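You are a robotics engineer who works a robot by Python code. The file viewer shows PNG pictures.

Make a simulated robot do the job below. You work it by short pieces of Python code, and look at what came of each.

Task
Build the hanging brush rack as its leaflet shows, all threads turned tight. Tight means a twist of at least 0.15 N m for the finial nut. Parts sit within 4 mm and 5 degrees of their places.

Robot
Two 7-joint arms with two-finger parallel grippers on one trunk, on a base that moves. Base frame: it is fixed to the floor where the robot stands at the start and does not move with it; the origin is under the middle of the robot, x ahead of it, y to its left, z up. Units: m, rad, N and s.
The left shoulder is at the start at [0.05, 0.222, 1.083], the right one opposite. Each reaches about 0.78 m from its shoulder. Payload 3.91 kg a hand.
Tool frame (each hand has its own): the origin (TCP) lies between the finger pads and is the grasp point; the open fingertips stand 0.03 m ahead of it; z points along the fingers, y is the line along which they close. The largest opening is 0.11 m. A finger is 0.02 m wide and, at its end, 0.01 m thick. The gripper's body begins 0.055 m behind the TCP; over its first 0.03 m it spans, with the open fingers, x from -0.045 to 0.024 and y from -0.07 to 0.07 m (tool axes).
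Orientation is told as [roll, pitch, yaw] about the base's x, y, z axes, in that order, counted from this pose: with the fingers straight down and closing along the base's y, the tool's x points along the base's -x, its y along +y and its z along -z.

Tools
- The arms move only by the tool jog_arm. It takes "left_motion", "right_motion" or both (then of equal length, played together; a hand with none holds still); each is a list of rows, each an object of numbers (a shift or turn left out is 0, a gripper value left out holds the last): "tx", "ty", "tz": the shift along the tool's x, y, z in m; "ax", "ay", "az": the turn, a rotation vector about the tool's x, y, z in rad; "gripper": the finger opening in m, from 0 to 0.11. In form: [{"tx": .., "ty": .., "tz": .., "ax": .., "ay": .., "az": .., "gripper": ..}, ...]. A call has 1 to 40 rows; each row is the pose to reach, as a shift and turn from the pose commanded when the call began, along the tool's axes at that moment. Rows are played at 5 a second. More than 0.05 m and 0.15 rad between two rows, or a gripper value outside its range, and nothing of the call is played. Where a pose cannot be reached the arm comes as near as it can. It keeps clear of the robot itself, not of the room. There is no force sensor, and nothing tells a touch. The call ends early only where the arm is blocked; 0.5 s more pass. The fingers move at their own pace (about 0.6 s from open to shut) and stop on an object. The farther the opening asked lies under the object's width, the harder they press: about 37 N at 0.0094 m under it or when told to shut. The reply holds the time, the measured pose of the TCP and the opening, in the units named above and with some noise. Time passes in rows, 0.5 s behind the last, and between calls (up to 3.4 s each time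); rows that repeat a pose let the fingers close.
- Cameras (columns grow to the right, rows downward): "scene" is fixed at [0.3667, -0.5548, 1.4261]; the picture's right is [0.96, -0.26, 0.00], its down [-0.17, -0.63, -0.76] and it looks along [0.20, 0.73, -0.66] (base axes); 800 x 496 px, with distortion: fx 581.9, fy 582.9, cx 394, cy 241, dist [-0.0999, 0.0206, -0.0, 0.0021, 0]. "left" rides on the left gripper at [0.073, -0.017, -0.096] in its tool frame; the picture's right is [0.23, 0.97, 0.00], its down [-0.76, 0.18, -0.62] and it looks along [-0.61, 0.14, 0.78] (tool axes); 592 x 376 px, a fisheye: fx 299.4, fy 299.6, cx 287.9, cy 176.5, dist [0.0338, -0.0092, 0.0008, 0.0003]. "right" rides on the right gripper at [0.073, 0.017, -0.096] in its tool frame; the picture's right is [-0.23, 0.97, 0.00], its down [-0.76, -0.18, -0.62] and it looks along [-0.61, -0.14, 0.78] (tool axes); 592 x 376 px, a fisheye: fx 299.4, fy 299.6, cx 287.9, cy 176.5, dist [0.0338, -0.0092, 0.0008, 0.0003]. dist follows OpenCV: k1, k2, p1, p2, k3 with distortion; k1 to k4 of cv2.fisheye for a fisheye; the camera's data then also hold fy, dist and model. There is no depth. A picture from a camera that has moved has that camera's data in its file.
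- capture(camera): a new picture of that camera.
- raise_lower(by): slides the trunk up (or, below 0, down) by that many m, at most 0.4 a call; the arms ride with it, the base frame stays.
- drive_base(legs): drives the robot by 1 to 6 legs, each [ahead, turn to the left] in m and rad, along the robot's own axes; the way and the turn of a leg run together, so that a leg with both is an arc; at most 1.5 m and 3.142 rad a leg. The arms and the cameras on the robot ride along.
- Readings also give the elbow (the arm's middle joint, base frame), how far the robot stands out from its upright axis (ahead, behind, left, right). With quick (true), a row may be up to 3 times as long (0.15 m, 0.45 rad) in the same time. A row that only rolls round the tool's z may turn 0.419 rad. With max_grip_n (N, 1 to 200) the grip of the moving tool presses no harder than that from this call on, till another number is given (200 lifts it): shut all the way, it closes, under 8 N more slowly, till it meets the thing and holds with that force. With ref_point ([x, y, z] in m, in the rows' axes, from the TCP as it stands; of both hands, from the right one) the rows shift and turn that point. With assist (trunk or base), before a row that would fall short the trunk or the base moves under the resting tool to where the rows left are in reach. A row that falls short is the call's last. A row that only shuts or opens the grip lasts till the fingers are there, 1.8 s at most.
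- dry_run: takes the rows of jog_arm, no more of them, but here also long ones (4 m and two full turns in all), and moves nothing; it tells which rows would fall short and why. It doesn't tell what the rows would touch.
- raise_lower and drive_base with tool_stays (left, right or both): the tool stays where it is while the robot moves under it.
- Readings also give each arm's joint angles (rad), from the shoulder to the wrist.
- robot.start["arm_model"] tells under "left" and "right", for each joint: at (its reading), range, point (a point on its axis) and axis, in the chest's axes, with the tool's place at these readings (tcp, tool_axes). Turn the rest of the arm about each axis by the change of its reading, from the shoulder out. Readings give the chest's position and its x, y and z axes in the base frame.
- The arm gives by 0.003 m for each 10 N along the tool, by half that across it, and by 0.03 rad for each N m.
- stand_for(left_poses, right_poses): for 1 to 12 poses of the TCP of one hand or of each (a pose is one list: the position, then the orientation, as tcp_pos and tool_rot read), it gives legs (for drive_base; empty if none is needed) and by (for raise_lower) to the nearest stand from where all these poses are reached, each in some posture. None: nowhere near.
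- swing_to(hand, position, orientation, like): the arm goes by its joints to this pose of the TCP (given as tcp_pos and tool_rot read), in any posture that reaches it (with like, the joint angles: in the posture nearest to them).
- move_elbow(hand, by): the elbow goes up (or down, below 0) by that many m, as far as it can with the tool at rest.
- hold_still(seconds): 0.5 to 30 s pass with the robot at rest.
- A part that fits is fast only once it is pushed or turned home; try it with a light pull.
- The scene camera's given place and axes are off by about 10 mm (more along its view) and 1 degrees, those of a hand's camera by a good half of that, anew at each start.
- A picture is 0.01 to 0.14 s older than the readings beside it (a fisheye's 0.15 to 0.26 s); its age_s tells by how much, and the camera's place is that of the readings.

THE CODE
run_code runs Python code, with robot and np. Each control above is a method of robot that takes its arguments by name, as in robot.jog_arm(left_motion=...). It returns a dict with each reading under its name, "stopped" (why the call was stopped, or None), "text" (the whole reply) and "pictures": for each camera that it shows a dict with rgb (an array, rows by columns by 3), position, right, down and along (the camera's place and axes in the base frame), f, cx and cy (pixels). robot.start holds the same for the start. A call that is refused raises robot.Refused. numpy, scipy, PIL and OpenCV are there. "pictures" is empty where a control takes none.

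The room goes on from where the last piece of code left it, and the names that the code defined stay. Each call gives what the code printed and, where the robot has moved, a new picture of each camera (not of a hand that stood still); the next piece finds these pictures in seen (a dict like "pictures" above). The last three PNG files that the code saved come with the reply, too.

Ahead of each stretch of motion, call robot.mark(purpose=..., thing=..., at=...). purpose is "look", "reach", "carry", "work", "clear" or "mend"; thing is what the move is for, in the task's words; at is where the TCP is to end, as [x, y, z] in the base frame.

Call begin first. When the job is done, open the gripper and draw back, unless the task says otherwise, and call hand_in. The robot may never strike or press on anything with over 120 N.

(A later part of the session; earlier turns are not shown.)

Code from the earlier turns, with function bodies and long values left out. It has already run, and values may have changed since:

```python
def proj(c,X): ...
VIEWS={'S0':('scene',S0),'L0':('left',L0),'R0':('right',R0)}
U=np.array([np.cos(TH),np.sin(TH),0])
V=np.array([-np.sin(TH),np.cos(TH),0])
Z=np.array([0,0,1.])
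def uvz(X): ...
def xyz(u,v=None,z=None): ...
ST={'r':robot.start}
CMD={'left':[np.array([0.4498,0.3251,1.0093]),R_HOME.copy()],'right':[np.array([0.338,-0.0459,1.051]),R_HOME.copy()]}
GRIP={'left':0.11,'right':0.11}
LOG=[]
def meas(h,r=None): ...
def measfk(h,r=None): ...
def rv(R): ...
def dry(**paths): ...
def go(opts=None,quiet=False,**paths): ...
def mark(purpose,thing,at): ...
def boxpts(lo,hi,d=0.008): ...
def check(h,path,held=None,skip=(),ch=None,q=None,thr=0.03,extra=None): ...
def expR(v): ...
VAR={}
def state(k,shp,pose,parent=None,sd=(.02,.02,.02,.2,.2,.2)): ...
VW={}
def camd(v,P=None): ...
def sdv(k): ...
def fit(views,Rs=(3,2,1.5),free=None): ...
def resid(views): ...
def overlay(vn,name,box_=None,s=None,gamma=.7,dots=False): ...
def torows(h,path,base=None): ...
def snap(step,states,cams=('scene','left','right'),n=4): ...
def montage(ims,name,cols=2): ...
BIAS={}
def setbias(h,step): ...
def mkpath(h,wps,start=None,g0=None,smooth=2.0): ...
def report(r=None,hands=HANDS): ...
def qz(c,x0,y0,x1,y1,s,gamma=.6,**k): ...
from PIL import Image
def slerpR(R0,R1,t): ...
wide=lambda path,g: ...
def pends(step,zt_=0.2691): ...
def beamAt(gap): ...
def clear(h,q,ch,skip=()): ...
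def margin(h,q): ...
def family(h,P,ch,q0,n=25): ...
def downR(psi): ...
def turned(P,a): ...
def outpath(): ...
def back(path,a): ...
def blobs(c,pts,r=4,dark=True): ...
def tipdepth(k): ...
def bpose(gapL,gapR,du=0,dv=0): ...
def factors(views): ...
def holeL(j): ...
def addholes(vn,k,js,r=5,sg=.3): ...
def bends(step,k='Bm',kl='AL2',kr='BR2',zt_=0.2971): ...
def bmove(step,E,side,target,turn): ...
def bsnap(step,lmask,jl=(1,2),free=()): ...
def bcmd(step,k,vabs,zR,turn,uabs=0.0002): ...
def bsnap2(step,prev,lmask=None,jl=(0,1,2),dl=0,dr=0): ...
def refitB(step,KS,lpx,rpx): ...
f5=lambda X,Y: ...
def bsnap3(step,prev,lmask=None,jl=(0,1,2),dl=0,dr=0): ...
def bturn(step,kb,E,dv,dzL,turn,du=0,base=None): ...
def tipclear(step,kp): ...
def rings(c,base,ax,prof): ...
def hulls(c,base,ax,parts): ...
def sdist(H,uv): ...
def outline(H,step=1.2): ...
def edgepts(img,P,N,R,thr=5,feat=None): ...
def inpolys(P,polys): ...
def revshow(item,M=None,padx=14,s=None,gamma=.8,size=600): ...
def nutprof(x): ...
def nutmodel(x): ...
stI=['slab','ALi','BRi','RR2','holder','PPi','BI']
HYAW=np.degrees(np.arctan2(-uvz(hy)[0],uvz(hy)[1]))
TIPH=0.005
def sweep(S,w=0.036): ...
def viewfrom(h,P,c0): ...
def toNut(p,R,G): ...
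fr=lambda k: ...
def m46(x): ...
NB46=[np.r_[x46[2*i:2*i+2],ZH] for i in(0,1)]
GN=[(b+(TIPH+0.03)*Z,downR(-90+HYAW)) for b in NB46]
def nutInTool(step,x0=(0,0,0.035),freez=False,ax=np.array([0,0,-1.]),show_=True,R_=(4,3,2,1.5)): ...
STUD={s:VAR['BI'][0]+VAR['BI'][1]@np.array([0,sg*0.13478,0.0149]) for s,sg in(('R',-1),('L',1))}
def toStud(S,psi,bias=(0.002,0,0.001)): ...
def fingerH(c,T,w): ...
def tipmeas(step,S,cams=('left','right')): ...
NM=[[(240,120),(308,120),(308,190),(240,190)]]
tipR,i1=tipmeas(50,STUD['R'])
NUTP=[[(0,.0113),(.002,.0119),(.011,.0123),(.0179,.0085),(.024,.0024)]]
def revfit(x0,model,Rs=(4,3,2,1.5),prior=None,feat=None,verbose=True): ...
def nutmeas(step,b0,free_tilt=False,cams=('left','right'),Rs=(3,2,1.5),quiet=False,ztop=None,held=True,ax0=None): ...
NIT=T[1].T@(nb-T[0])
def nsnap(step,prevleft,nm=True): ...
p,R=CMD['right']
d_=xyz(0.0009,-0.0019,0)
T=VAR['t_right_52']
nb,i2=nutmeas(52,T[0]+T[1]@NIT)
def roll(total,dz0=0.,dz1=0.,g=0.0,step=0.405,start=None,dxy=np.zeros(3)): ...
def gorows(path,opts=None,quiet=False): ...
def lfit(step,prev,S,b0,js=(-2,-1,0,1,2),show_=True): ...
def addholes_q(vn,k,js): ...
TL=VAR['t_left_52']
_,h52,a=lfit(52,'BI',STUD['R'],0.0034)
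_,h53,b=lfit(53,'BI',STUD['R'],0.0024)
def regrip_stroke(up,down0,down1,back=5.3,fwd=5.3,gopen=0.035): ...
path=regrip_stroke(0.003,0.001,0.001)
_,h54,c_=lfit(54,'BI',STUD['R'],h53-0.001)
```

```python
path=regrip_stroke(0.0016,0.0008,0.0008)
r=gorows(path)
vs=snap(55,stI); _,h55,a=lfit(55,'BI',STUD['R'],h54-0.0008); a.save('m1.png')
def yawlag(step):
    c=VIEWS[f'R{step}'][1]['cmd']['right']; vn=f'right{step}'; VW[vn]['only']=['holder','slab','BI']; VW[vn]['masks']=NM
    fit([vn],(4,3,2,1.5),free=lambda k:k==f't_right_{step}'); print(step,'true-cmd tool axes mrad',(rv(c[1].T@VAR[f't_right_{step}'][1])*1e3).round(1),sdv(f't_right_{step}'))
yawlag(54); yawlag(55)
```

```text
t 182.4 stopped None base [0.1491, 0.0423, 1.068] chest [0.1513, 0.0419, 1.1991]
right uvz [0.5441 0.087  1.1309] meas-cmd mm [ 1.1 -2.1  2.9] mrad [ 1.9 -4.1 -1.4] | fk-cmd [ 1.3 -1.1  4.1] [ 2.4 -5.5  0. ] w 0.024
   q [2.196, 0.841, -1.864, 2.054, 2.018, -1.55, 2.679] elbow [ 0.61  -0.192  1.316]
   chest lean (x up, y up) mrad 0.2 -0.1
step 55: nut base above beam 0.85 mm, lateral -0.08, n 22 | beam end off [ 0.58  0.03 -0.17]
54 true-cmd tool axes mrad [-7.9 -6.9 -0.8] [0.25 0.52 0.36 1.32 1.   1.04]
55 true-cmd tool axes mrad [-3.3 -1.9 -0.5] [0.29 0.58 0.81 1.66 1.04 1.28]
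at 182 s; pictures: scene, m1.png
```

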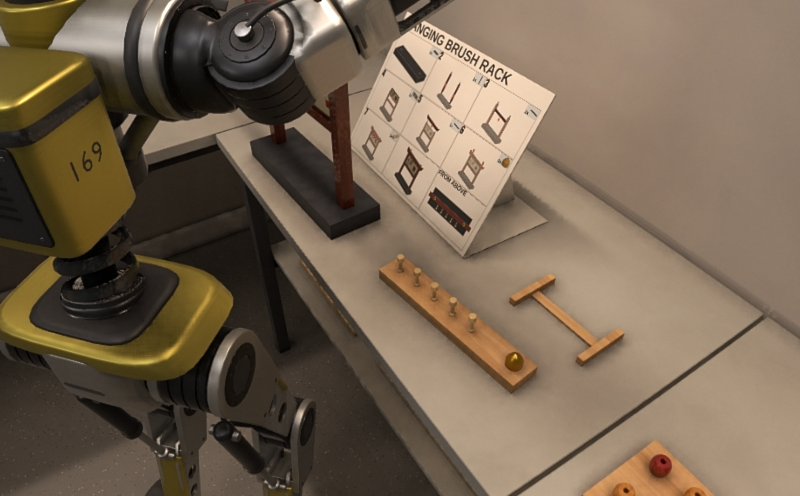

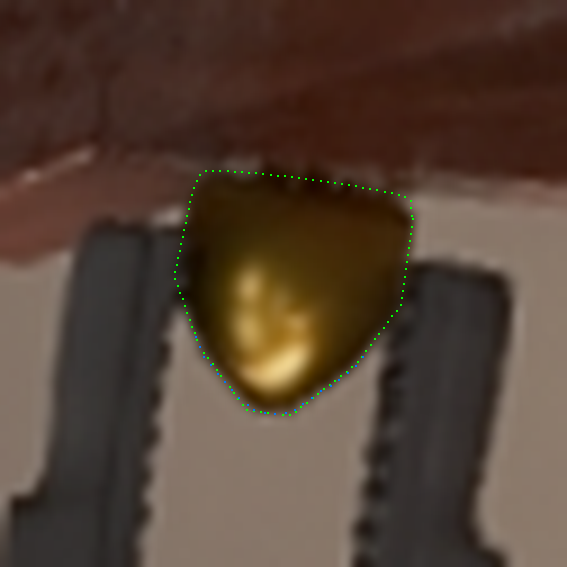

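```python
path=regrip_stroke(0.0013,0.0006,0.0007)
r=gorows(path)
vs=snap(56,stI); _,h56,a=lfit(56,'BI',STUD['R'],h55-0.0007); a.save('m1.png'); yawlag(56)
```

```text
t 190.6 stopped None base [0.1491, 0.0423, 1.068] chest [0.1506, 0.0424, 1.1995]
right uvz [0.5442 0.0876 1.1294] meas-cmd mm [ 1.2 -1.5  1.4] mrad [ 2.6 -4.8 -0.4] | fk-cmd [ 0.5 -0.5  2.2] [ 4.1 -5.   0.9] w 0.024
   q [2.183, 0.845, -1.855, 2.059, 2.009, -1.55, 2.683] elbow [ 0.611 -0.196  1.316]
   chest lean (x up, y up) mrad 0.0 -0.1
step 56: nut base above beam 0.17 mm, lateral -0.10, n 23 | beam end off [ 0.3  -0.19 -0.04]
56 true-cmd tool axes mrad [-4.3 -2.3 -2.8] [0.29 0.59 0.82 1.7  1.04 1.25]
at 191 s; pictures: scene, m1.png
```

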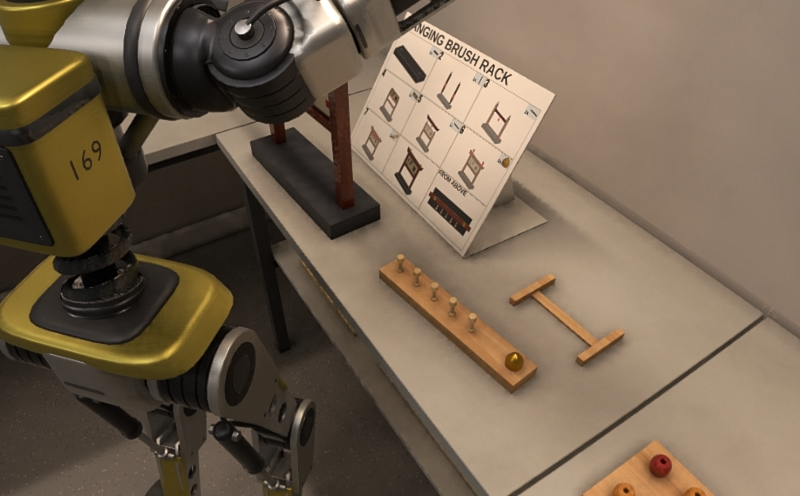

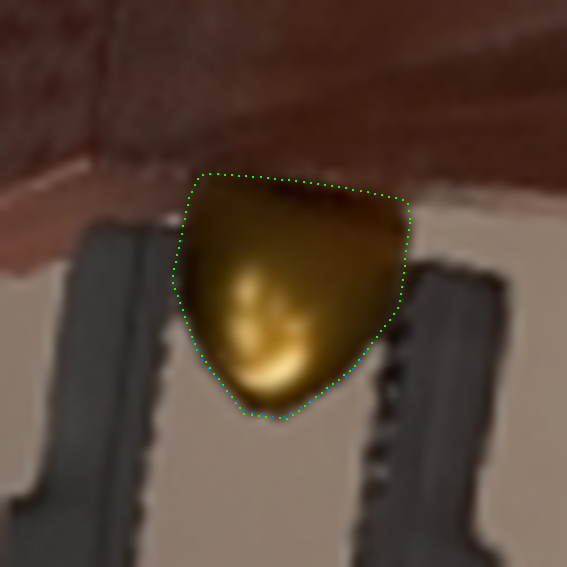

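```python
path=regrip_stroke(0.001,0.0005,0.0003,back=5.3,fwd=2.9)
r=gorows(path)
vs=snap(57,stI); _,h57,a=lfit(57,'BI',STUD['R'],h56-0.0002); a.save('m1.png'); yawlag(57); overlay('right57','o2.png',None,2); overlay('scene57','o3.png',(230,80,430,250),5)
```

```text
t 197.8 stopped None base [0.1491, 0.0423, 1.068] chest [0.1513, 0.0419, 1.2001]
right uvz [0.5439 0.0882 1.1304] meas-cmd mm [ 0.9 -0.8  2.2] mrad [ 5.1 -9.6 -0.4] | fk-cmd [ 0.4 -1.1  1.3] [ 5.6 -9.4  1.5] w 0.0243
   q [1.96, 0.867, -1.595, 2.065, 1.92, -1.686, 0.346] elbow [ 0.625 -0.189  1.281]
   chest lean (x up, y up) mrad 0.0 0.0
step 57: nut base above beam 0.12 mm, lateral 0.44, n 19 | beam end off [-0.52  0.31 -0.08]
57 true-cmd tool axes mrad [ 12.6  -6.6 -10.8] [0.11 0.14 0.45 1.92 0.89 0.97]
at 198 s; pictures: scene, right, m1.png, o2.png, o3.png
```

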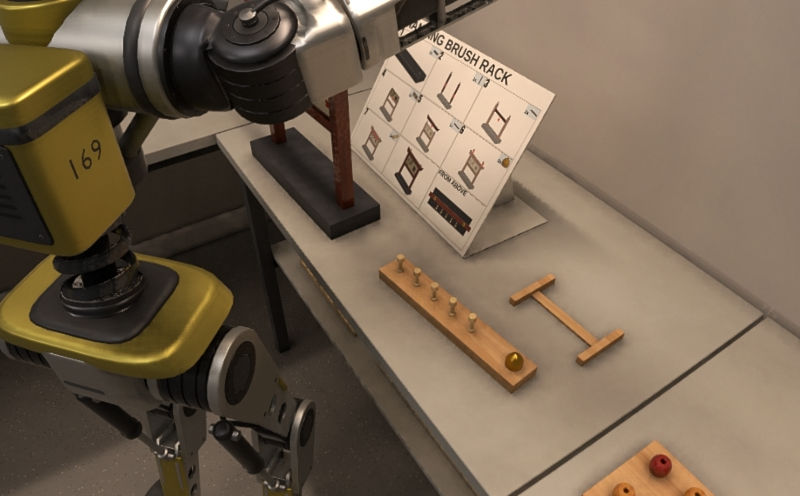

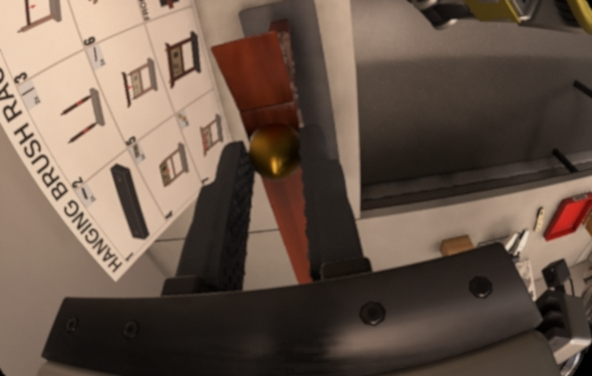

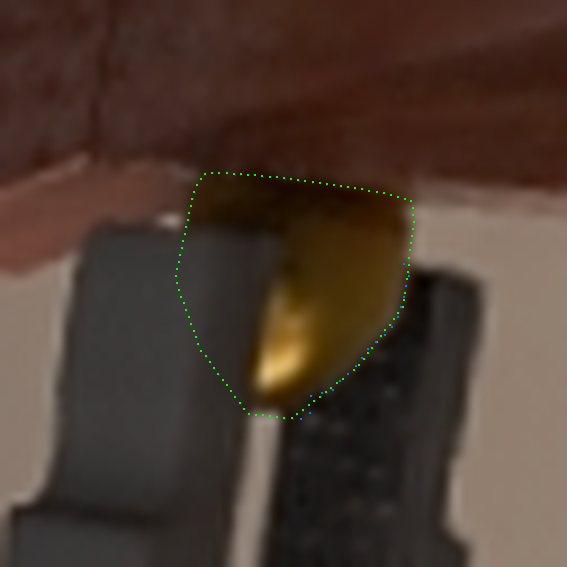

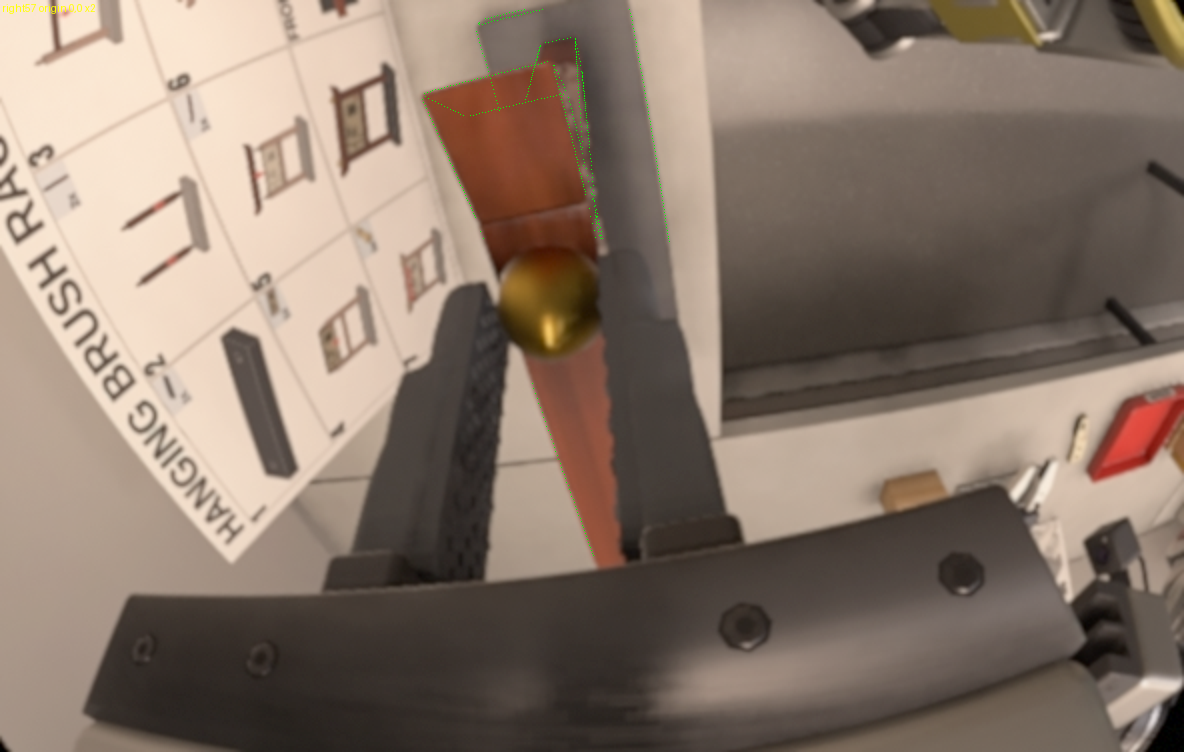

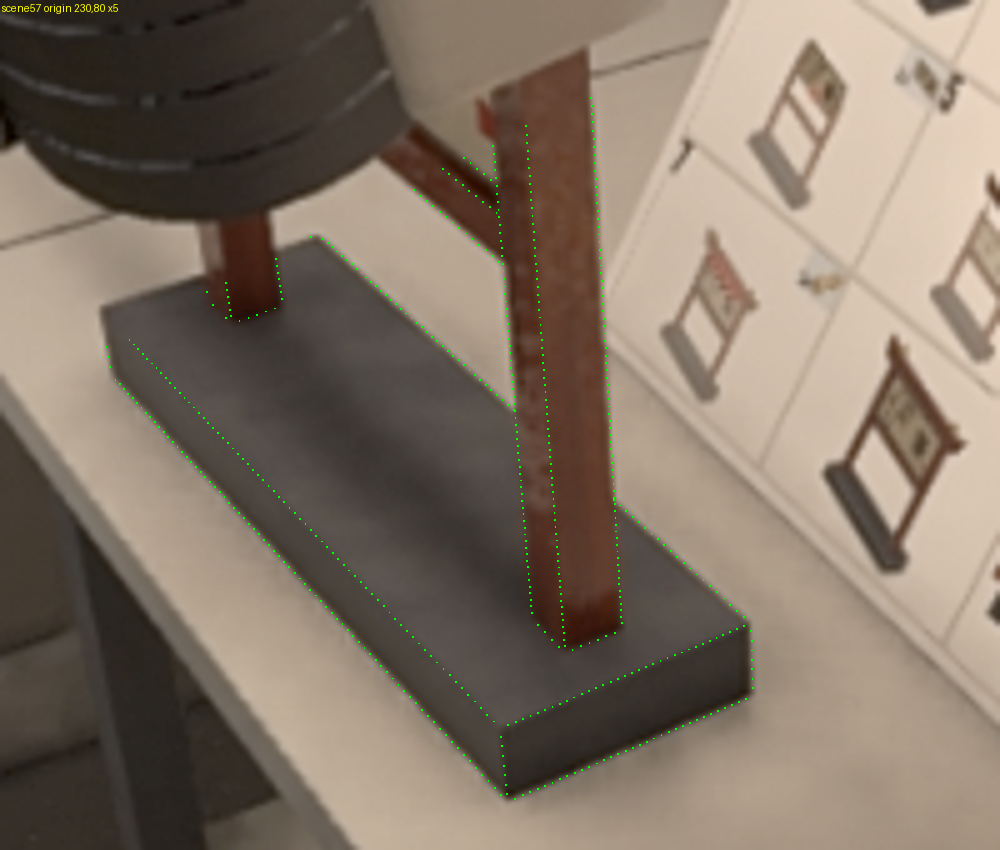

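```python
import inspect
print([k for k in VAR if k.startswith('BI')])
mark('work','finial nut on the right post',CMD['right'][0])
P=roll(2.4,0,0); P=P+[P[-1]]*2
gorows(P,dict(max_grip_n=25))
snap(58,stI); 
c=VIEWS['R58'][1]['cmd']['right']; VAR['t_right_58']=(c[0]+BIAS['right'][0],c[1]@BIAS['right'][1])
yawlag(58)
k,h,im=lfit(58,'BI',STUD['R'],0.0002); im.save('n1.png')
```

```text
['BI', 'BI_52', 'BI_53', 'BI_54', 'BI_55', 'BI_56', 'BI_57']
t 200.1 stopped None base [0.1491, 0.0423, 1.068] chest [0.1521, 0.0423, 1.1966]
right uvz [0.5429 0.0867 1.1298] meas-cmd mm [-0.1 -2.4  1.6] mrad [ 1.9 -5.5  4.6] | fk-cmd [ 1.5 -1.6  1.3] [ 2.  -7.1  4. ] w 0.0236
   q [2.201, 0.841, -1.868, 2.058, 2.019, -1.548, 2.677] elbow [ 0.609 -0.196  1.314]
   chest lean (x up, y up) mrad 0.0 0.0
58 true-cmd tool axes mrad [-3.  -7.1 -8.5] [0.25 0.49 0.36 1.25 1.01 1.03]
step 58: nut base above beam -0.21 mm, lateral -0.06, n 21 | beam end off [-0.76  0.04 -0.29]
at 200 s; pictures: scene, right, n1.png
```

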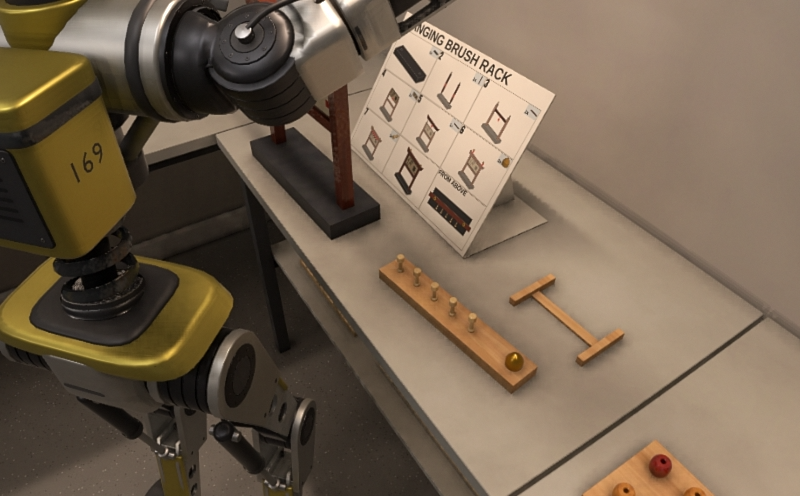

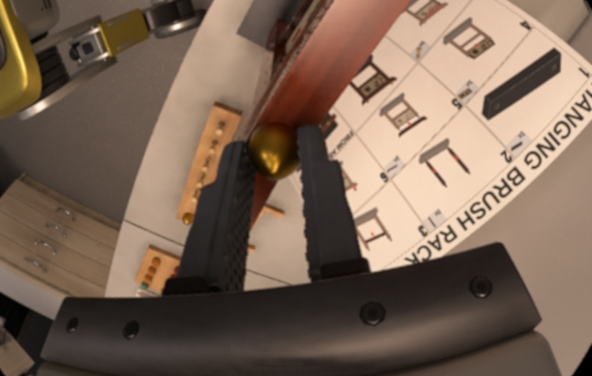

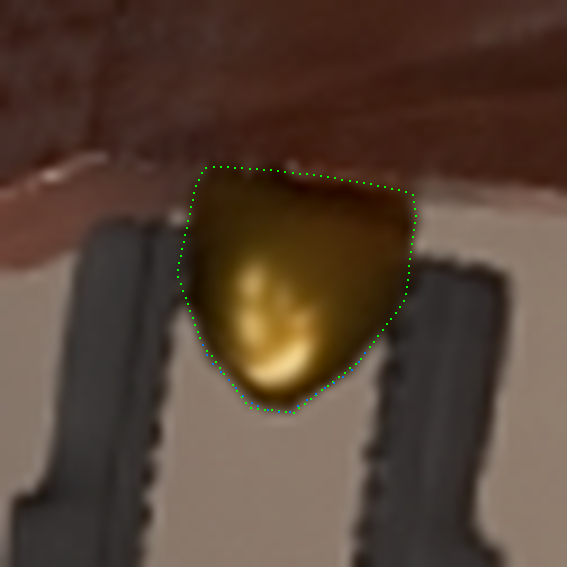

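```python
for s in range(52,59):
    e=VIEWS[f'R{s}'][1]; rd=e['rd']; c=e['cmd']['right']
    q=np.array(rd['right_joints']) if 'right_joints' in rd else None
    print(s,[k for k in rd.keys()] if s==52 else '')
ims=[]
for s,h0 in zip(range(52,59),(.0032,.0025,.0018,.0011,.0005,.0001,0)):
    k,h,im=lfit(s,'BI',STUD['R'],h0); ims.append(im)
```

```text
52 ['stopped', 'clock', 'left_tcp_pos', 'left_tool_rot', 'left_width', 'left_joint angles', 'left_elbow', 'right_tcp_pos', 'right_tool_rot', 'right_width', 'right_joint angles', 'right_elbow', "right joints allow a turn about the tool's z of", 'trunk travel left (down, up)', 'robot x, y, heading', 'stands out', 'chest position', 'chest axes']
53 
54 
55 
56 
57 
58 
step 52: nut base above beam 3.19 mm, lateral 0.29, n 16 | beam end off [ 0.05 -0.08 -0.01]
step 53: nut base above beam 2.24 mm, lateral -0.32, n 22 | beam end off [ 0.22 -0.21 -0.4 ]
step 54: nut base above beam 1.51 mm, lateral -0.23, n 22 | beam end off [-0.34 -0.04 -0.19]
step 55: nut base above beam 0.85 mm, lateral -0.10, n 23 | beam end off [ 0.58  0.03 -0.17]
step 56: nut base above beam 0.17 mm, lateral -0.11, n 22 | beam end off [ 0.3  -0.19 -0.04]
step 57: nut base above beam -0.05 mm, lateral 0.52, n 20 | beam end off [-0.52  0.31 -0.08]
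step 58: nut base above beam -0.21 mm, lateral -0.06, n 21 | beam end off [-0.76  0.04 -0.29]
at 200 s; pictures: none, as the robot has not moved
```

```python
for s in range(52,59):
    e=VIEWS[f'R{s}'][1]; rd=e['rd']; c=e['cmd']['right']
    p,R=meas('right',rd); pf,Rf=measfk('right',rd)
    print(s,'cmd',uvz(c[0]).round(4),'meas-cmd',(uvz(p-c[0])*1e3).round(1),(uvz(rv(R@c[1].T))*1e3).round(1),'fk',(uvz(pf-c[0])*1e3).round(1),(uvz(rv(Rf@c[1].T))*1e3).round(1),'w',rd['right_width'],'q7',rd['right_joint angles'][-1],'lean',np.round(np.array(rd['chest axes'])[:2,2]*1e3,2), rd['chest position'])
    if f't_right_{s}' in VAR: print('    vis',(uvz(VAR[f't_right_{s}'][0]-c[0])*1e3).round(1),(uvz(rv(VAR[f't_right_{s}'][1]@c[1].T))*1e3).round(1))
for s in (53,54,55,56,58):
    c=VIEWS[f'R{s}'][1]['cmd']['right']
    if f't_right_{s}' not in VAR: VAR[f't_right_{s}']=(c[0],c[1])
    yawlag(s)
# direct image shifts in the left camera
import cv2
def gray(s): return cv2.cvtColor(np.asarray(VW[f'left{s}']['img']).astype(np.float32),cv2.COLOR_RGB2GRAY)
c=camd('left58'); print(proj(c,STUD['R']),proj(c,STUD['R']+0.01*Z),proj(c,STUD['L']))
Image.fromarray(np.asarray(VW['left58']['img']).astype(np.uint8)).resize((1184,752),Image.BICUBIC).save('n1.png')
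```

```text
52 cmd [0.543  0.0891 1.1293] meas-cmd [ 2.  -1.3  1.4] [ 6.2 -3.8 -0.2] fk [ 0.9 -0.5  1.5] [ 5.3 -4.4 -1.7] w 0.0237 q7 -2.712 lean [0. 0.] [0.1508, 0.0425, 1.1998]
    vis [-1.1 -1.1 -0.3] [ 3.2 -9.  -2.1]
53 cmd [0.543  0.0891 1.127 ] meas-cmd [ 0.2 -1.7  2.5] [ 4.8 -4.2  1.6] fk [ 0.9 -0.4  3.8] [ 8.5 -5.4  0.9] w 0.0236 q7 2.672 lean [ 0.  -0.1] [0.1507, 0.0425, 1.2002]
    vis [ 0.1 -1.5  3.4] [ 6.3 -4.3  1.1]
54 cmd [0.543  0.0891 1.128 ] meas-cmd [-0.1 -2.2  2.4] [ 2.6 -6.2 -2.4] fk [-0.1 -0.9  3.1] [ 2.1 -7.5 -2.6] w 0.024 q7 2.684 lean [ 0.2 -0.1] [0.1506, 0.0424, 1.1996]
    vis [-0.4 -1.5  1.2] [  0.3 -10.5   0.8]
55 cmd [0.543  0.0891 1.128 ] meas-cmd [ 1.1 -2.1  2.9] [ 1.9 -4.1 -1.4] fk [ 1.3 -1.1  4.1] [ 2.4 -5.5  0. ] w 0.024 q7 2.679 lean [ 0.2 -0.1] [0.1513, 0.0419, 1.1991]
    vis [ 1.8 -0.7  3.8] [ 0.9 -3.7  0.5]
56 cmd [0.543  0.0891 1.128 ] meas-cmd [ 1.2 -1.5  1.4] [ 2.6 -4.8 -0.4] fk [ 0.5 -0.5  2.2] [ 4.1 -5.   0.9] w 0.024 q7 2.683 lean [ 0.  -0.1] [0.1506, 0.0424, 1.1995]
    vis [ 1.  -1.   2.6] [ 1.2 -4.7  2.8]
57 cmd [0.543  0.0891 1.1282] meas-cmd [ 0.9 -0.8  2.2] [ 5.1 -9.6 -0.4] fk [ 0.4 -1.1  1.3] [ 5.6 -9.4  1.5] w 0.0243 q7 0.346 lean [0. 0.] [0.1513, 0.0419, 1.2001]
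    vis [-0.2 -0.4  0.2] [  6.8 -12.5  10.8]
58 cmd [0.543  0.0891 1.1282] meas-cmd [-0.1 -2.4  1.6] [ 1.9 -5.5  4.6] fk [ 1.5 -1.6  1.3] [ 2.  -7.1  4. ] w 0.0236 q7 2.677 lean [0. 0.] [0.1521, 0.0423, 1.1966]
    vis [ 0.4 -1.  -0.3] [-3.1 -7.1  8.6]
53 true-cmd tool axes mrad [-7.3 -2.6 -2.1] [0.33 0.52 0.87 1.56 1.39 1.59]
54 true-cmd tool axes mrad [-7.9 -6.9 -0.8] [0.25 0.52 0.36 1.32 1.   1.04]
55 true-cmd tool axes mrad [-2.9 -1.4 -0.6] [0.29 0.58 0.82 1.66 1.04 1.28]
56 true-cmd tool axes mrad [-7.4 -4.9 -0.5] [0.25 0.52 0.35 1.32 1.   1.04]
58 true-cmd tool axes mrad [-3.1 -7.1 -8.5] [0.25 0.49 0.36 1.25 1.01 1.03]
[[126.3118  45.4045]] [[124.4905  55.9008]] [[433.8262 103.7972]]
at 200 s; pictures: n1.png
```

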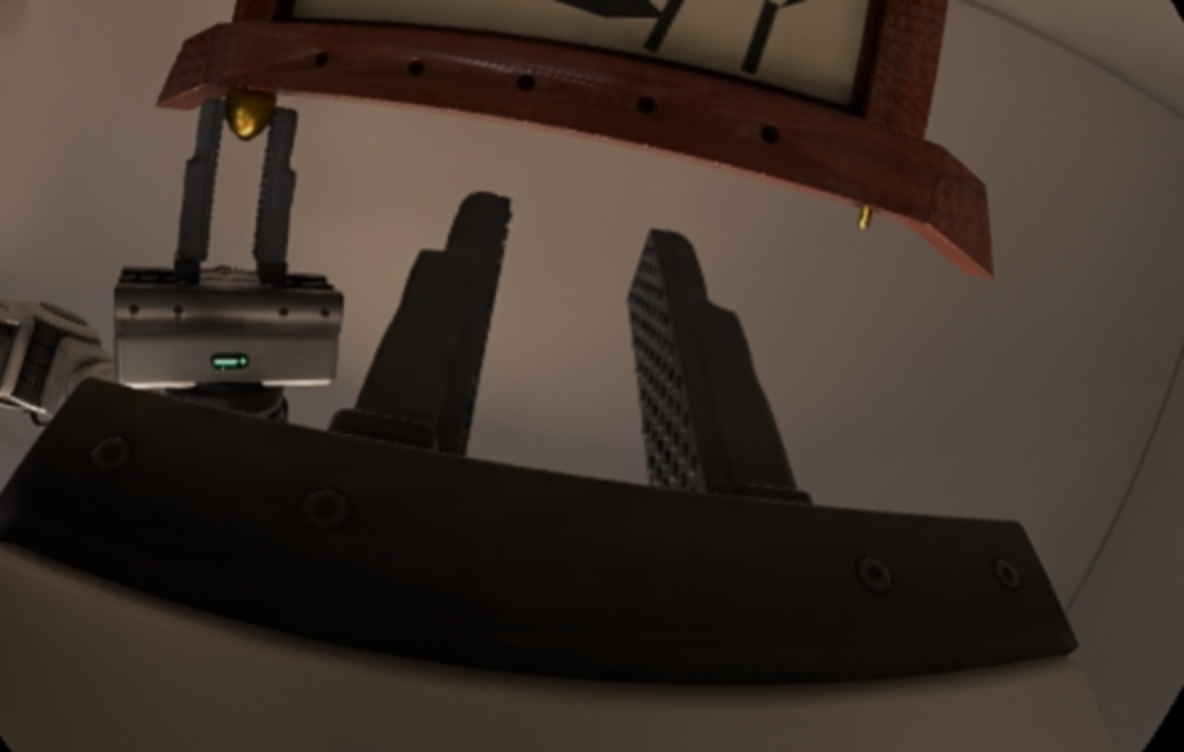

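```python
print(ST['r']["right joints allow a turn about the tool's z of"])
p,R=CMD['right']; P=[(p,R,0.0)]+[(p,R@expR(np.array([0,0,a])),0.0) for a in (0.06,0.13,0.13,0.13)]
d=dry(right=P)
if 'every row' in d['text']:
    gorows(P,dict(max_grip_n=35))
    snap(59,stI); c=VIEWS['R59'][1]['cmd']['right']; VAR['t_right_59']=(c[0]+BIAS['right'][0],c[1]@BIAS['right'][1]); yawlag(59)
    k,h,im=lfit(59,'BI',STUD['R'],0.0); im.save('n1.png')
```

```text
[0.349, -5.76]
dry 5 rows: every row is in reach
t 201.2 stopped None base [0.1491, 0.0423, 1.068] chest [0.152, 0.0423, 1.1966]
right uvz [0.543  0.0866 1.1298] meas-cmd mm [-0.  -2.5  1.6] mrad [ 2.  -7.  10.6] | fk-cmd [ 1.4 -1.8  0.9] [ 0.9 -5.4  9.8] w 0.0231
   q [2.208, 0.84, -1.878, 2.058, 2.023, -1.543, 2.798] elbow [ 0.605 -0.196  1.319]
   chest lean (x up, y up) mrad 0.0 0.0
59 true-cmd tool axes mrad [ -6.4  -6.1 -17.9] [0.25 0.44 0.36 1.03 0.95 1.35]
step 59: nut base above beam -0.26 mm, lateral -0.16, n 30 | beam end off [-0.65 -0.06 -0.18]
at 201 s; pictures: scene, right, n1.png
```

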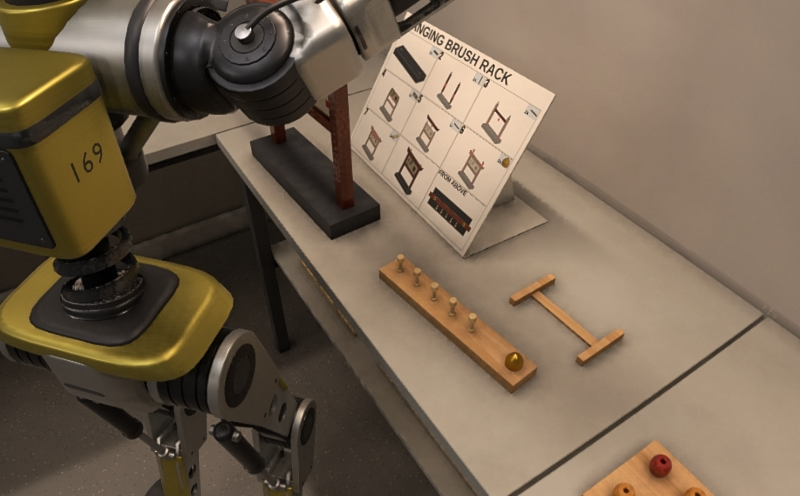

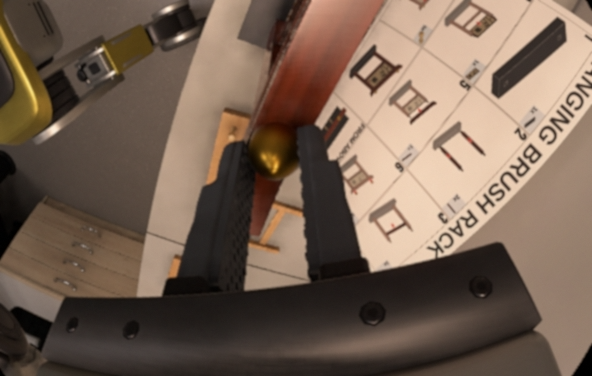

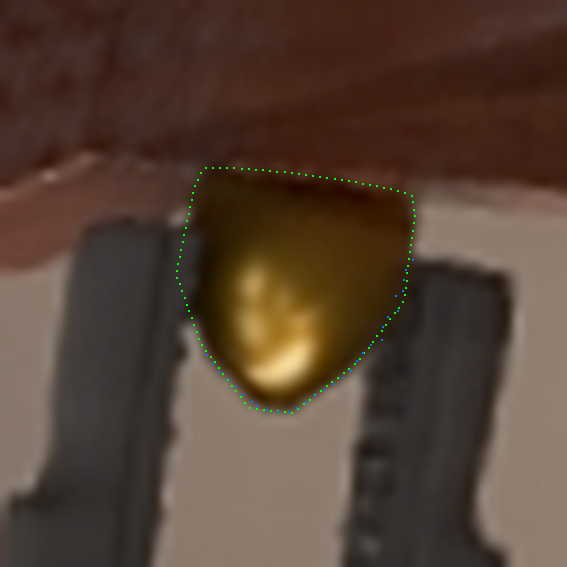

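```python
print(uvz(GN[1][0]), uvz(NB46[1]), HYAW, TIPH)
for s in range(46,50):
    if f'R{s}' in VIEWS:
        e=VIEWS[f'R{s}'][1]; print(s,uvz(e['cmd']['right'][0]).round(4),e['rd']['right_joint angles'], e['rd']['chest position'], (uvz(VAR[f't_right_{s}'][0]-e['cmd']['right'][0])*1e3).round(1) if f't_right_{s}' in VAR else None,(uvz(rv(VAR[f't_right_{s}'][1]@e['cmd']['right'][1].T))*1e3).round(1) if f't_right_{s}' in VAR else None)
p,R=CMD['right']; G=(GN[1][0]-0.003*U,GN[1][1])
Pc=[(p,R,0.05),(p+0.002*Z,R,0.05)]
Pm=mkpath('right',[dict(p=p+0.04*Z,v=.025),dict(p=xyz(0.60,-0.03,1.175),R=slerpR(R,G[1],.3),v=.043),dict(p=xyz(0.63,-0.25,1.02),R=slerpR(R,G[1],.8),v=.045),dict(p=G[0]+0.08*Z+0.005*U,R=G[1],v=.04),dict(p=G[0]+0.03*Z,v=.02)],start=Pc[-1][:2],g0=0.05,smooth=2.5)
Pn=Pc+Pm+[Pm[-1]]
fo=check('right',wide(Pn,0.05)); print(np.array([f[0] for f in fo])[::3].round(2)); d=dry(right=Pn)
print(np.array([uvz(a[0]) for a in Pn])[:9].round(4))
```

```text
[ 0.5528 -0.3366  0.8144] [ 0.5528 -0.3366  0.7794] 4.221751825747539 0.005
46 [ 0.549  -0.2959  0.8444] [1.562, 2.269, -2.232, 2.183, 1.147, -1.028, -0.904] [0.152, 0.0408, 1.1997] [2.5 0.2 0.5] [ 2.7 -6.7 -2.1]
47 [ 0.547  -0.2968  0.8139] [1.599, 2.201, -2.365, 2.108, 1.094, -0.939, -0.869] [0.1519, 0.0407, 1.1996] [ 4.  -1.9  0. ] [ 4.6 -7.3  2.5]
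48 [ 0.5454 -0.2964  0.8142] [1.592, 2.211, -2.353, 2.122, 1.096, -0.949, -0.871] [0.1513, 0.0424, 1.1967] [ 3.2  0.1 -0.1] [ 3.  -4.8  3.9]
49 [ 0.5454 -0.2964  0.8322] [1.548, 2.239, -2.265, 2.166, 1.134, -0.991, -0.888] [0.1513, 0.0424, 1.1967] [4.6 1.  1. ] [ 3.2 -4.8  4.6]
right 30 rows; near: {'finger-postRtop': (17.7, 1), 'finger-beamI': (6.1, 0), 'finger-tip-1': (2.8, 0), 'finger-pegs': (11.7, 28)}
   ik err max 0.0000 q end [ 1.69  2.43 -2.21  2.11  1.18 -1.15 -1.15] elbow [ 0.313 -0.444  1.16 ]
[[ 2.21  0.83 -1.88  2.05  2.03 -1.54  2.81]
 [ 2.25  0.82 -1.87  2.02  2.08 -1.57  2.78]
 [ 2.3   0.97 -1.84  2.04  2.09 -1.7   2.42]
 [ 2.31  1.19 -1.81  2.07  2.04 -1.84  1.91]
 [ 2.29  1.45 -1.81  2.17  1.93 -1.91  1.37]
 [ 2.23  1.74 -1.81  2.24  1.75 -1.96  0.76]
 [ 2.1   2.   -1.78  2.23  1.57 -1.93  0.08]
 [ 1.93  2.25 -1.81  2.21  1.42 -1.74 -0.57]
 [ 1.78  2.49 -2.01  2.19  1.25 -1.42 -1.12]
 [ 1.73  2.46 -2.2   2.11  1.17 -1.2  -1.17]]
dry 30 rows: every row is in reach
[[0.543  0.0891 1.1282]
 [0.543  0.0891 1.1302]
 [0.543  0.0891 1.1352]
 [0.5434 0.0882 1.1488]
 [0.547  0.0807 1.163 ]
 [0.5543 0.0655 1.1695]
 [0.5637 0.0458 1.1707]
 [0.5732 0.026  1.1718]
 [0.5826 0.0062 1.1729]]
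at 201 s; pictures: scene
```

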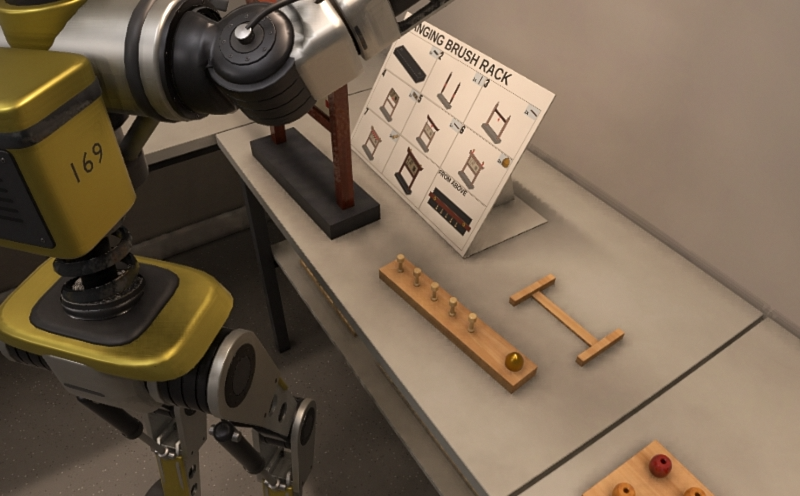

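```python
p,R=CMD['right']
mark('clear','finial nut on the right post',p+0.03*Z)
Pc=[(p,R,0.036),(p+0.001*Z,R,0.036),(p+0.008*Z,R,0.036),(p+0.02*Z,R,0.036),(p+0.03*Z,R,0.036)]
go(right=Pc,quiet=True)
mark('reach','second finial nut',GN[1][0])
Pm=mkpath('right',[dict(p=xyz(0.60,-0.03,1.18),R=slerpR(R,G[1],.3),v=.043,g=0.05),dict(p=xyz(0.63,-0.25,1.02),R=slerpR(R,G[1],.8),v=.045),dict(p=G[0]+0.08*Z+0.005*U,R=G[1],v=.04),dict(p=G[0]+0.03*Z,v=.02)],smooth=2.5)
Pm+= [Pm[-1]]
check('right',wide(Pm,0.05))
go(right=Pm)
vs=snap(60,stI)
c=VIEWS['R60'][1]['cmd']['right']; VAR['t_right_60']=(c[0]+0.003*U,c[1]); VW['right60']['only']=['holder']; VW['right60']['masks']=VW['right46'].get('masks',[])
fit(['right60'],(5,4,3,2,1.5),free=lambda k:k=='t_right_60'); resid(['right60']); setbias('right',60)
print((uvz(VAR['t_right_60'][0]-c[0])*1e3).round(1),(uvz(rv(VAR['t_right_60'][1]@c[1].T))*1e3).round(1))
T=VAR['t_right_60']; x0=T[1].T@(NB46[1]-T[0]); print('expected',x0*1e3); b=nutInTool(60,x0)
```

```text
right 27 rows; near: {'finger-tip-1': (24.6, 0), 'finger-pegs': (11.7, 25)}
   ik err max 0.0000 q end [ 1.68  2.43 -2.21  2.11  1.18 -1.14 -1.14] elbow [ 0.314 -0.445  1.161]
t 208.5 stopped None base [0.1491, 0.0423, 1.068] chest [0.1507, 0.0424, 1.2019]
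right uvz [ 0.5536 -0.3381  0.8439] meas-cmd mm [ 3.8 -1.5 -0.5] mrad [ 4.2 -2.7  2.6] | fk-cmd [ 2.8 -0.5 -0.2] [ 5.3 -5.4  2.8] w 0.0503
   q [1.501, 2.313, -2.197, 2.082, 1.244, -0.958, -1.082] elbow [ 0.342 -0.45   1.204]
   chest lean (x up, y up) mrad 0.0 0.0
('right60', 'holder') 229 med 0.10; 
right true-cmd mm [ 2.8 -0.4  2. ] tool-axes mrad [ 4.4 -4.1 -2. ]
[ 2.8 -0.4  2. ] [ 4.5 -4.1  2. ]
expected [-0.0634  0.1154 67.0373]
n [122] med 0.27
nut base in tool [-0.78 -0.55 67.04]
at 209 s; pictures: scene, right, n1.png
```

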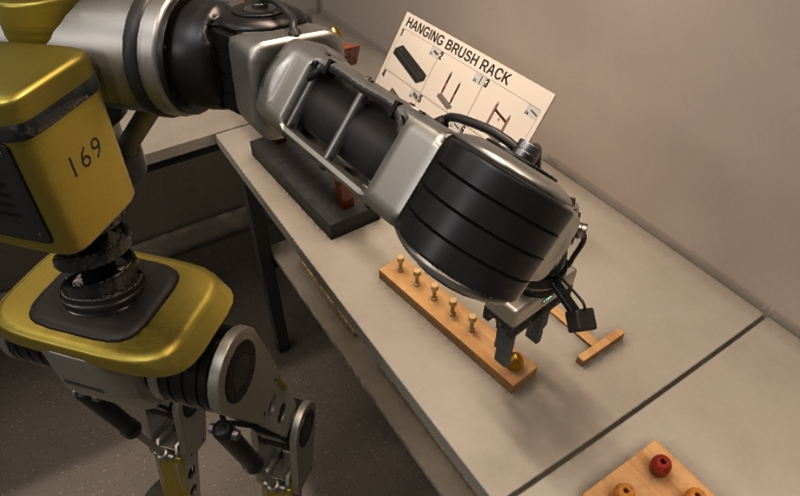

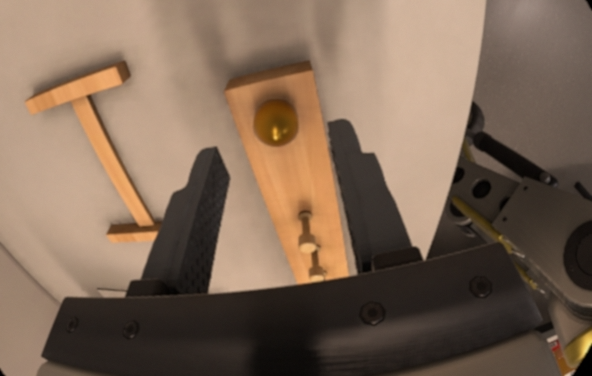

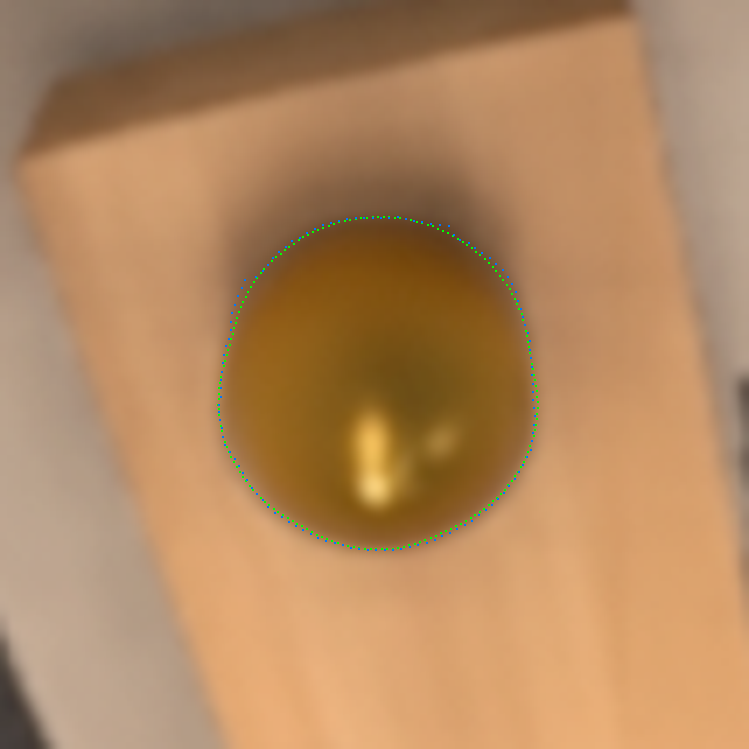

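```python
p,R=CMD['right']; T=VAR['t_right_60']; tgt=p+T[1]@(b-np.array([0,0,0.035]))+0.0007*Z-0.0005*U
print(uvz(tgt))
P=mkpath('right',[dict(p=tgt,v=.015)]); go(right=P+[P[-1]])
snap(61,stI)
c=VIEWS['R61'][1]['cmd']['right']; VAR['t_right_61']=(c[0]+BIAS['right'][0],c[1]@BIAS['right'][1]); VW['right61']['only']=['holder']; VW['right61']['masks']=VW['right47'].get('masks',[])
fit(['right61'],(5,4,3,2,1.5),free=lambda k:k=='t_right_61'); resid(['right61']); setbias('right',61)
T=VAR['t_right_61']; x0=T[1].T@(NB46[1]-T[0]); print('expected',x0*1e3); b=nutInTool(61,x0)
for s in (47,48,49):
    T_=VAR[f't_right_{s}']; z=(T_[1].T@(NB46[0]-T_[0]))[2] if s<49 else 0.035; print(s,z); nutInTool(s,(0,0,z),show_=False)
```

```text
[ 0.5499 -0.3357  0.8131]
t 209.8 stopped None base [0.1491, 0.0423, 1.068] chest [0.1507, 0.0424, 1.2019]
right uvz [ 0.5552 -0.3367  0.8146] meas-cmd mm [ 5.3 -1.1  1.5] mrad [ 4.4 -4.7  2.6] | fk-cmd [ 3.4 -0.  -0.6] [ 3.2 -4.2  4. ] w 0.0503
   q [1.548, 2.241, -2.328, 2.012, 1.19, -0.873, -1.035] elbow [ 0.366 -0.447  1.193]
   chest lean (x up, y up) mrad 0.0 0.0
('right61', 'holder') 295 med 0.16; 
right true-cmd mm [3.8 0.3 3. ] tool-axes mrad [ 4.6 -3.5 -2.2]
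expected [ 1.3395  1.1655 36.632 ]
n [147] med 0.21
nut base in tool [ 0.42  0.42 36.63]
47 0.03453470014263132
n [132] med 0.32
nut base in tool [-0.73  1.25 34.53]
48 0.034718186820780345
n [66] med 0.15
nut base in tool [-0.71 -0.23 34.72]
49 0.035
n [67] med 0.18
nut base in tool [-1.15 -0.2  35.  ]
at 210 s; pictures: scene, right, n1.png
```

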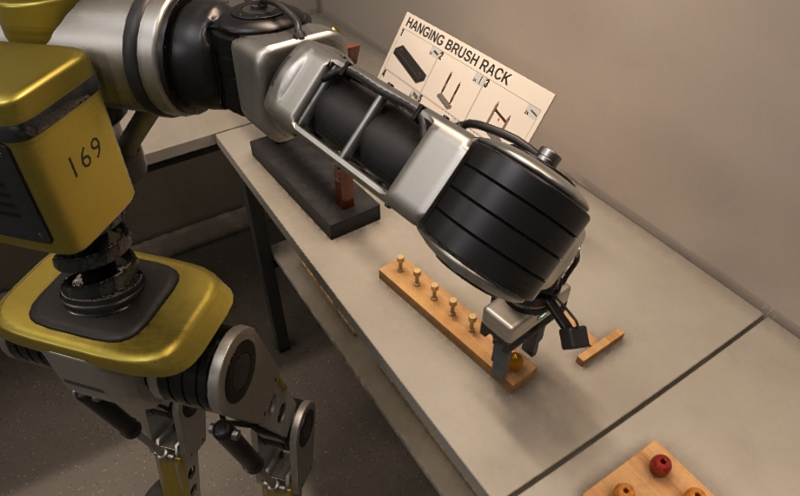

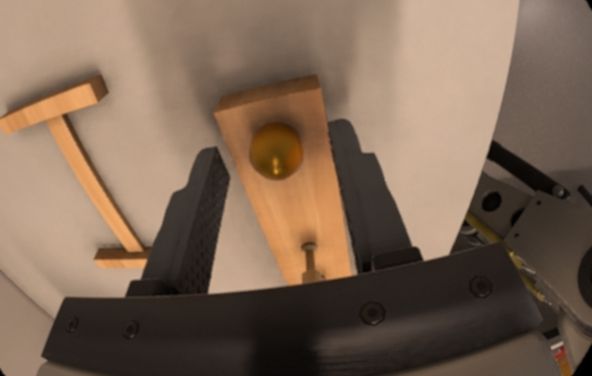

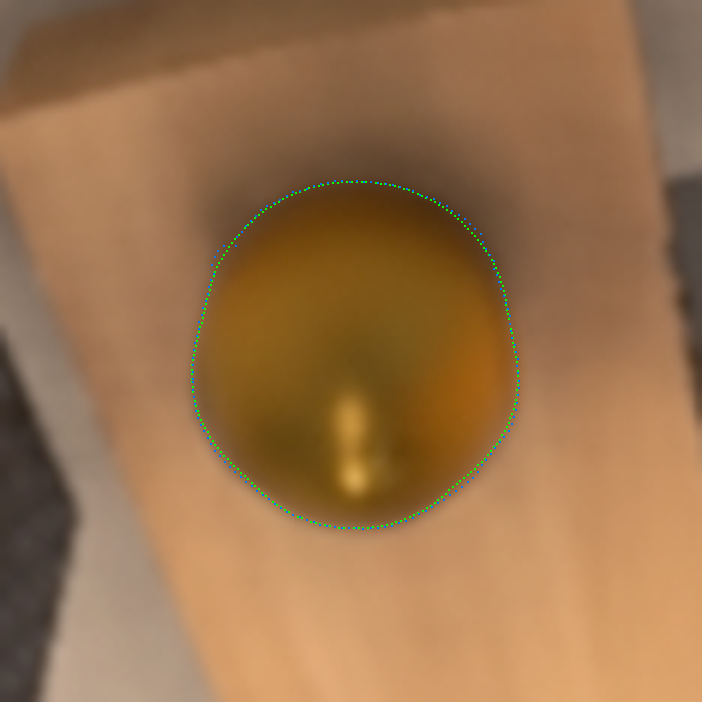

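```python
p,R=CMD['right']; tgt=p+R@np.array([0.0015,0.0006,0.0012])
go(dict(max_grip_n=20),right=[(tgt,R,0.05),(tgt,R,0.0),(tgt,R,0.0)])
snap(62,stI); nutInTool(62,(0,0,0.0347))
P=toStud(STUD['L'],75,(0.0,-0.001,0.001))
fo=check('right',wide(P,0.024),held=boxpts((-.012,-.012,.01),(.012,.012,.035),.008)); print(np.array([f[0] for f in fo])[::3].round(2)); d=dry(right=P)
```

```text
t 211.6 stopped None base [0.1491, 0.0423, 1.068] chest [0.1507, 0.0424, 1.2019]
right uvz [ 0.5529 -0.3371  0.8127] meas-cmd mm [3.4 0.1 0.8] mrad [ 5.4 -5.6  4.6] | fk-cmd [ 2.4  0.2 -0.5] [ 4.2 -2.8  1.5] w 0.0238
   q [1.546, 2.243, -2.332, 2.009, 1.192, -0.867, -1.038] elbow [ 0.366 -0.447  1.193]
   chest lean (x up, y up) mrad 0.0 0.0
n [76] med 0.36
nut base in tool [-1.69 -0.26 34.7 ]
right 31 rows; near: {'finger-table': (27.5, 0), 'finger-holder': (9.5, 0), 'finger-pegs': (-1.8, 0), 'held-table': (22.5, 0), 'held-holder': (4.5, 0), 'held-pegs': (-9.8, 0), 'finger-tip1': (27.2, 29), 'held-postLtop': (25.4, 29), 'held-tip1': (22.2, 29)}
   ik err max 0.0000 q end [ 1.87 -0.14 -1.57  0.65  1.79 -1.78 -2.93] elbow [0.51  0.08  1.288]
[[ 1.51  2.25 -2.3   2.03  1.2  -0.87 -1.04]
 [ 1.37  2.31 -1.99  2.16  1.35 -1.02 -1.25]
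 [ 1.32  2.22 -1.68  2.27  1.49 -1.24 -1.44]
 [ 1.35  2.03 -1.38  2.27  1.64 -1.5  -1.63]
 [ 1.4   1.76 -1.12  2.25  1.78 -1.77 -1.74]
 [ 1.67  1.41 -1.13  2.14  1.89 -2.01 -1.84]
 [ 1.87  1.02 -1.31  1.97  1.94 -1.98 -1.95]
 [ 1.92  0.61 -1.4   1.66  1.91 -1.9  -2.18]
 [ 1.92  0.23 -1.5   1.22  1.84 -1.82 -2.5 ]
 [ 1.88 -0.1  -1.56  0.71  1.79 -1.79 -2.87]
 [ 1.87 -0.14 -1.57  0.65  1.79 -1.78 -2.93]]
dry 31 rows: every row is in reach
at 212 s; pictures: scene, right, n1.png
```

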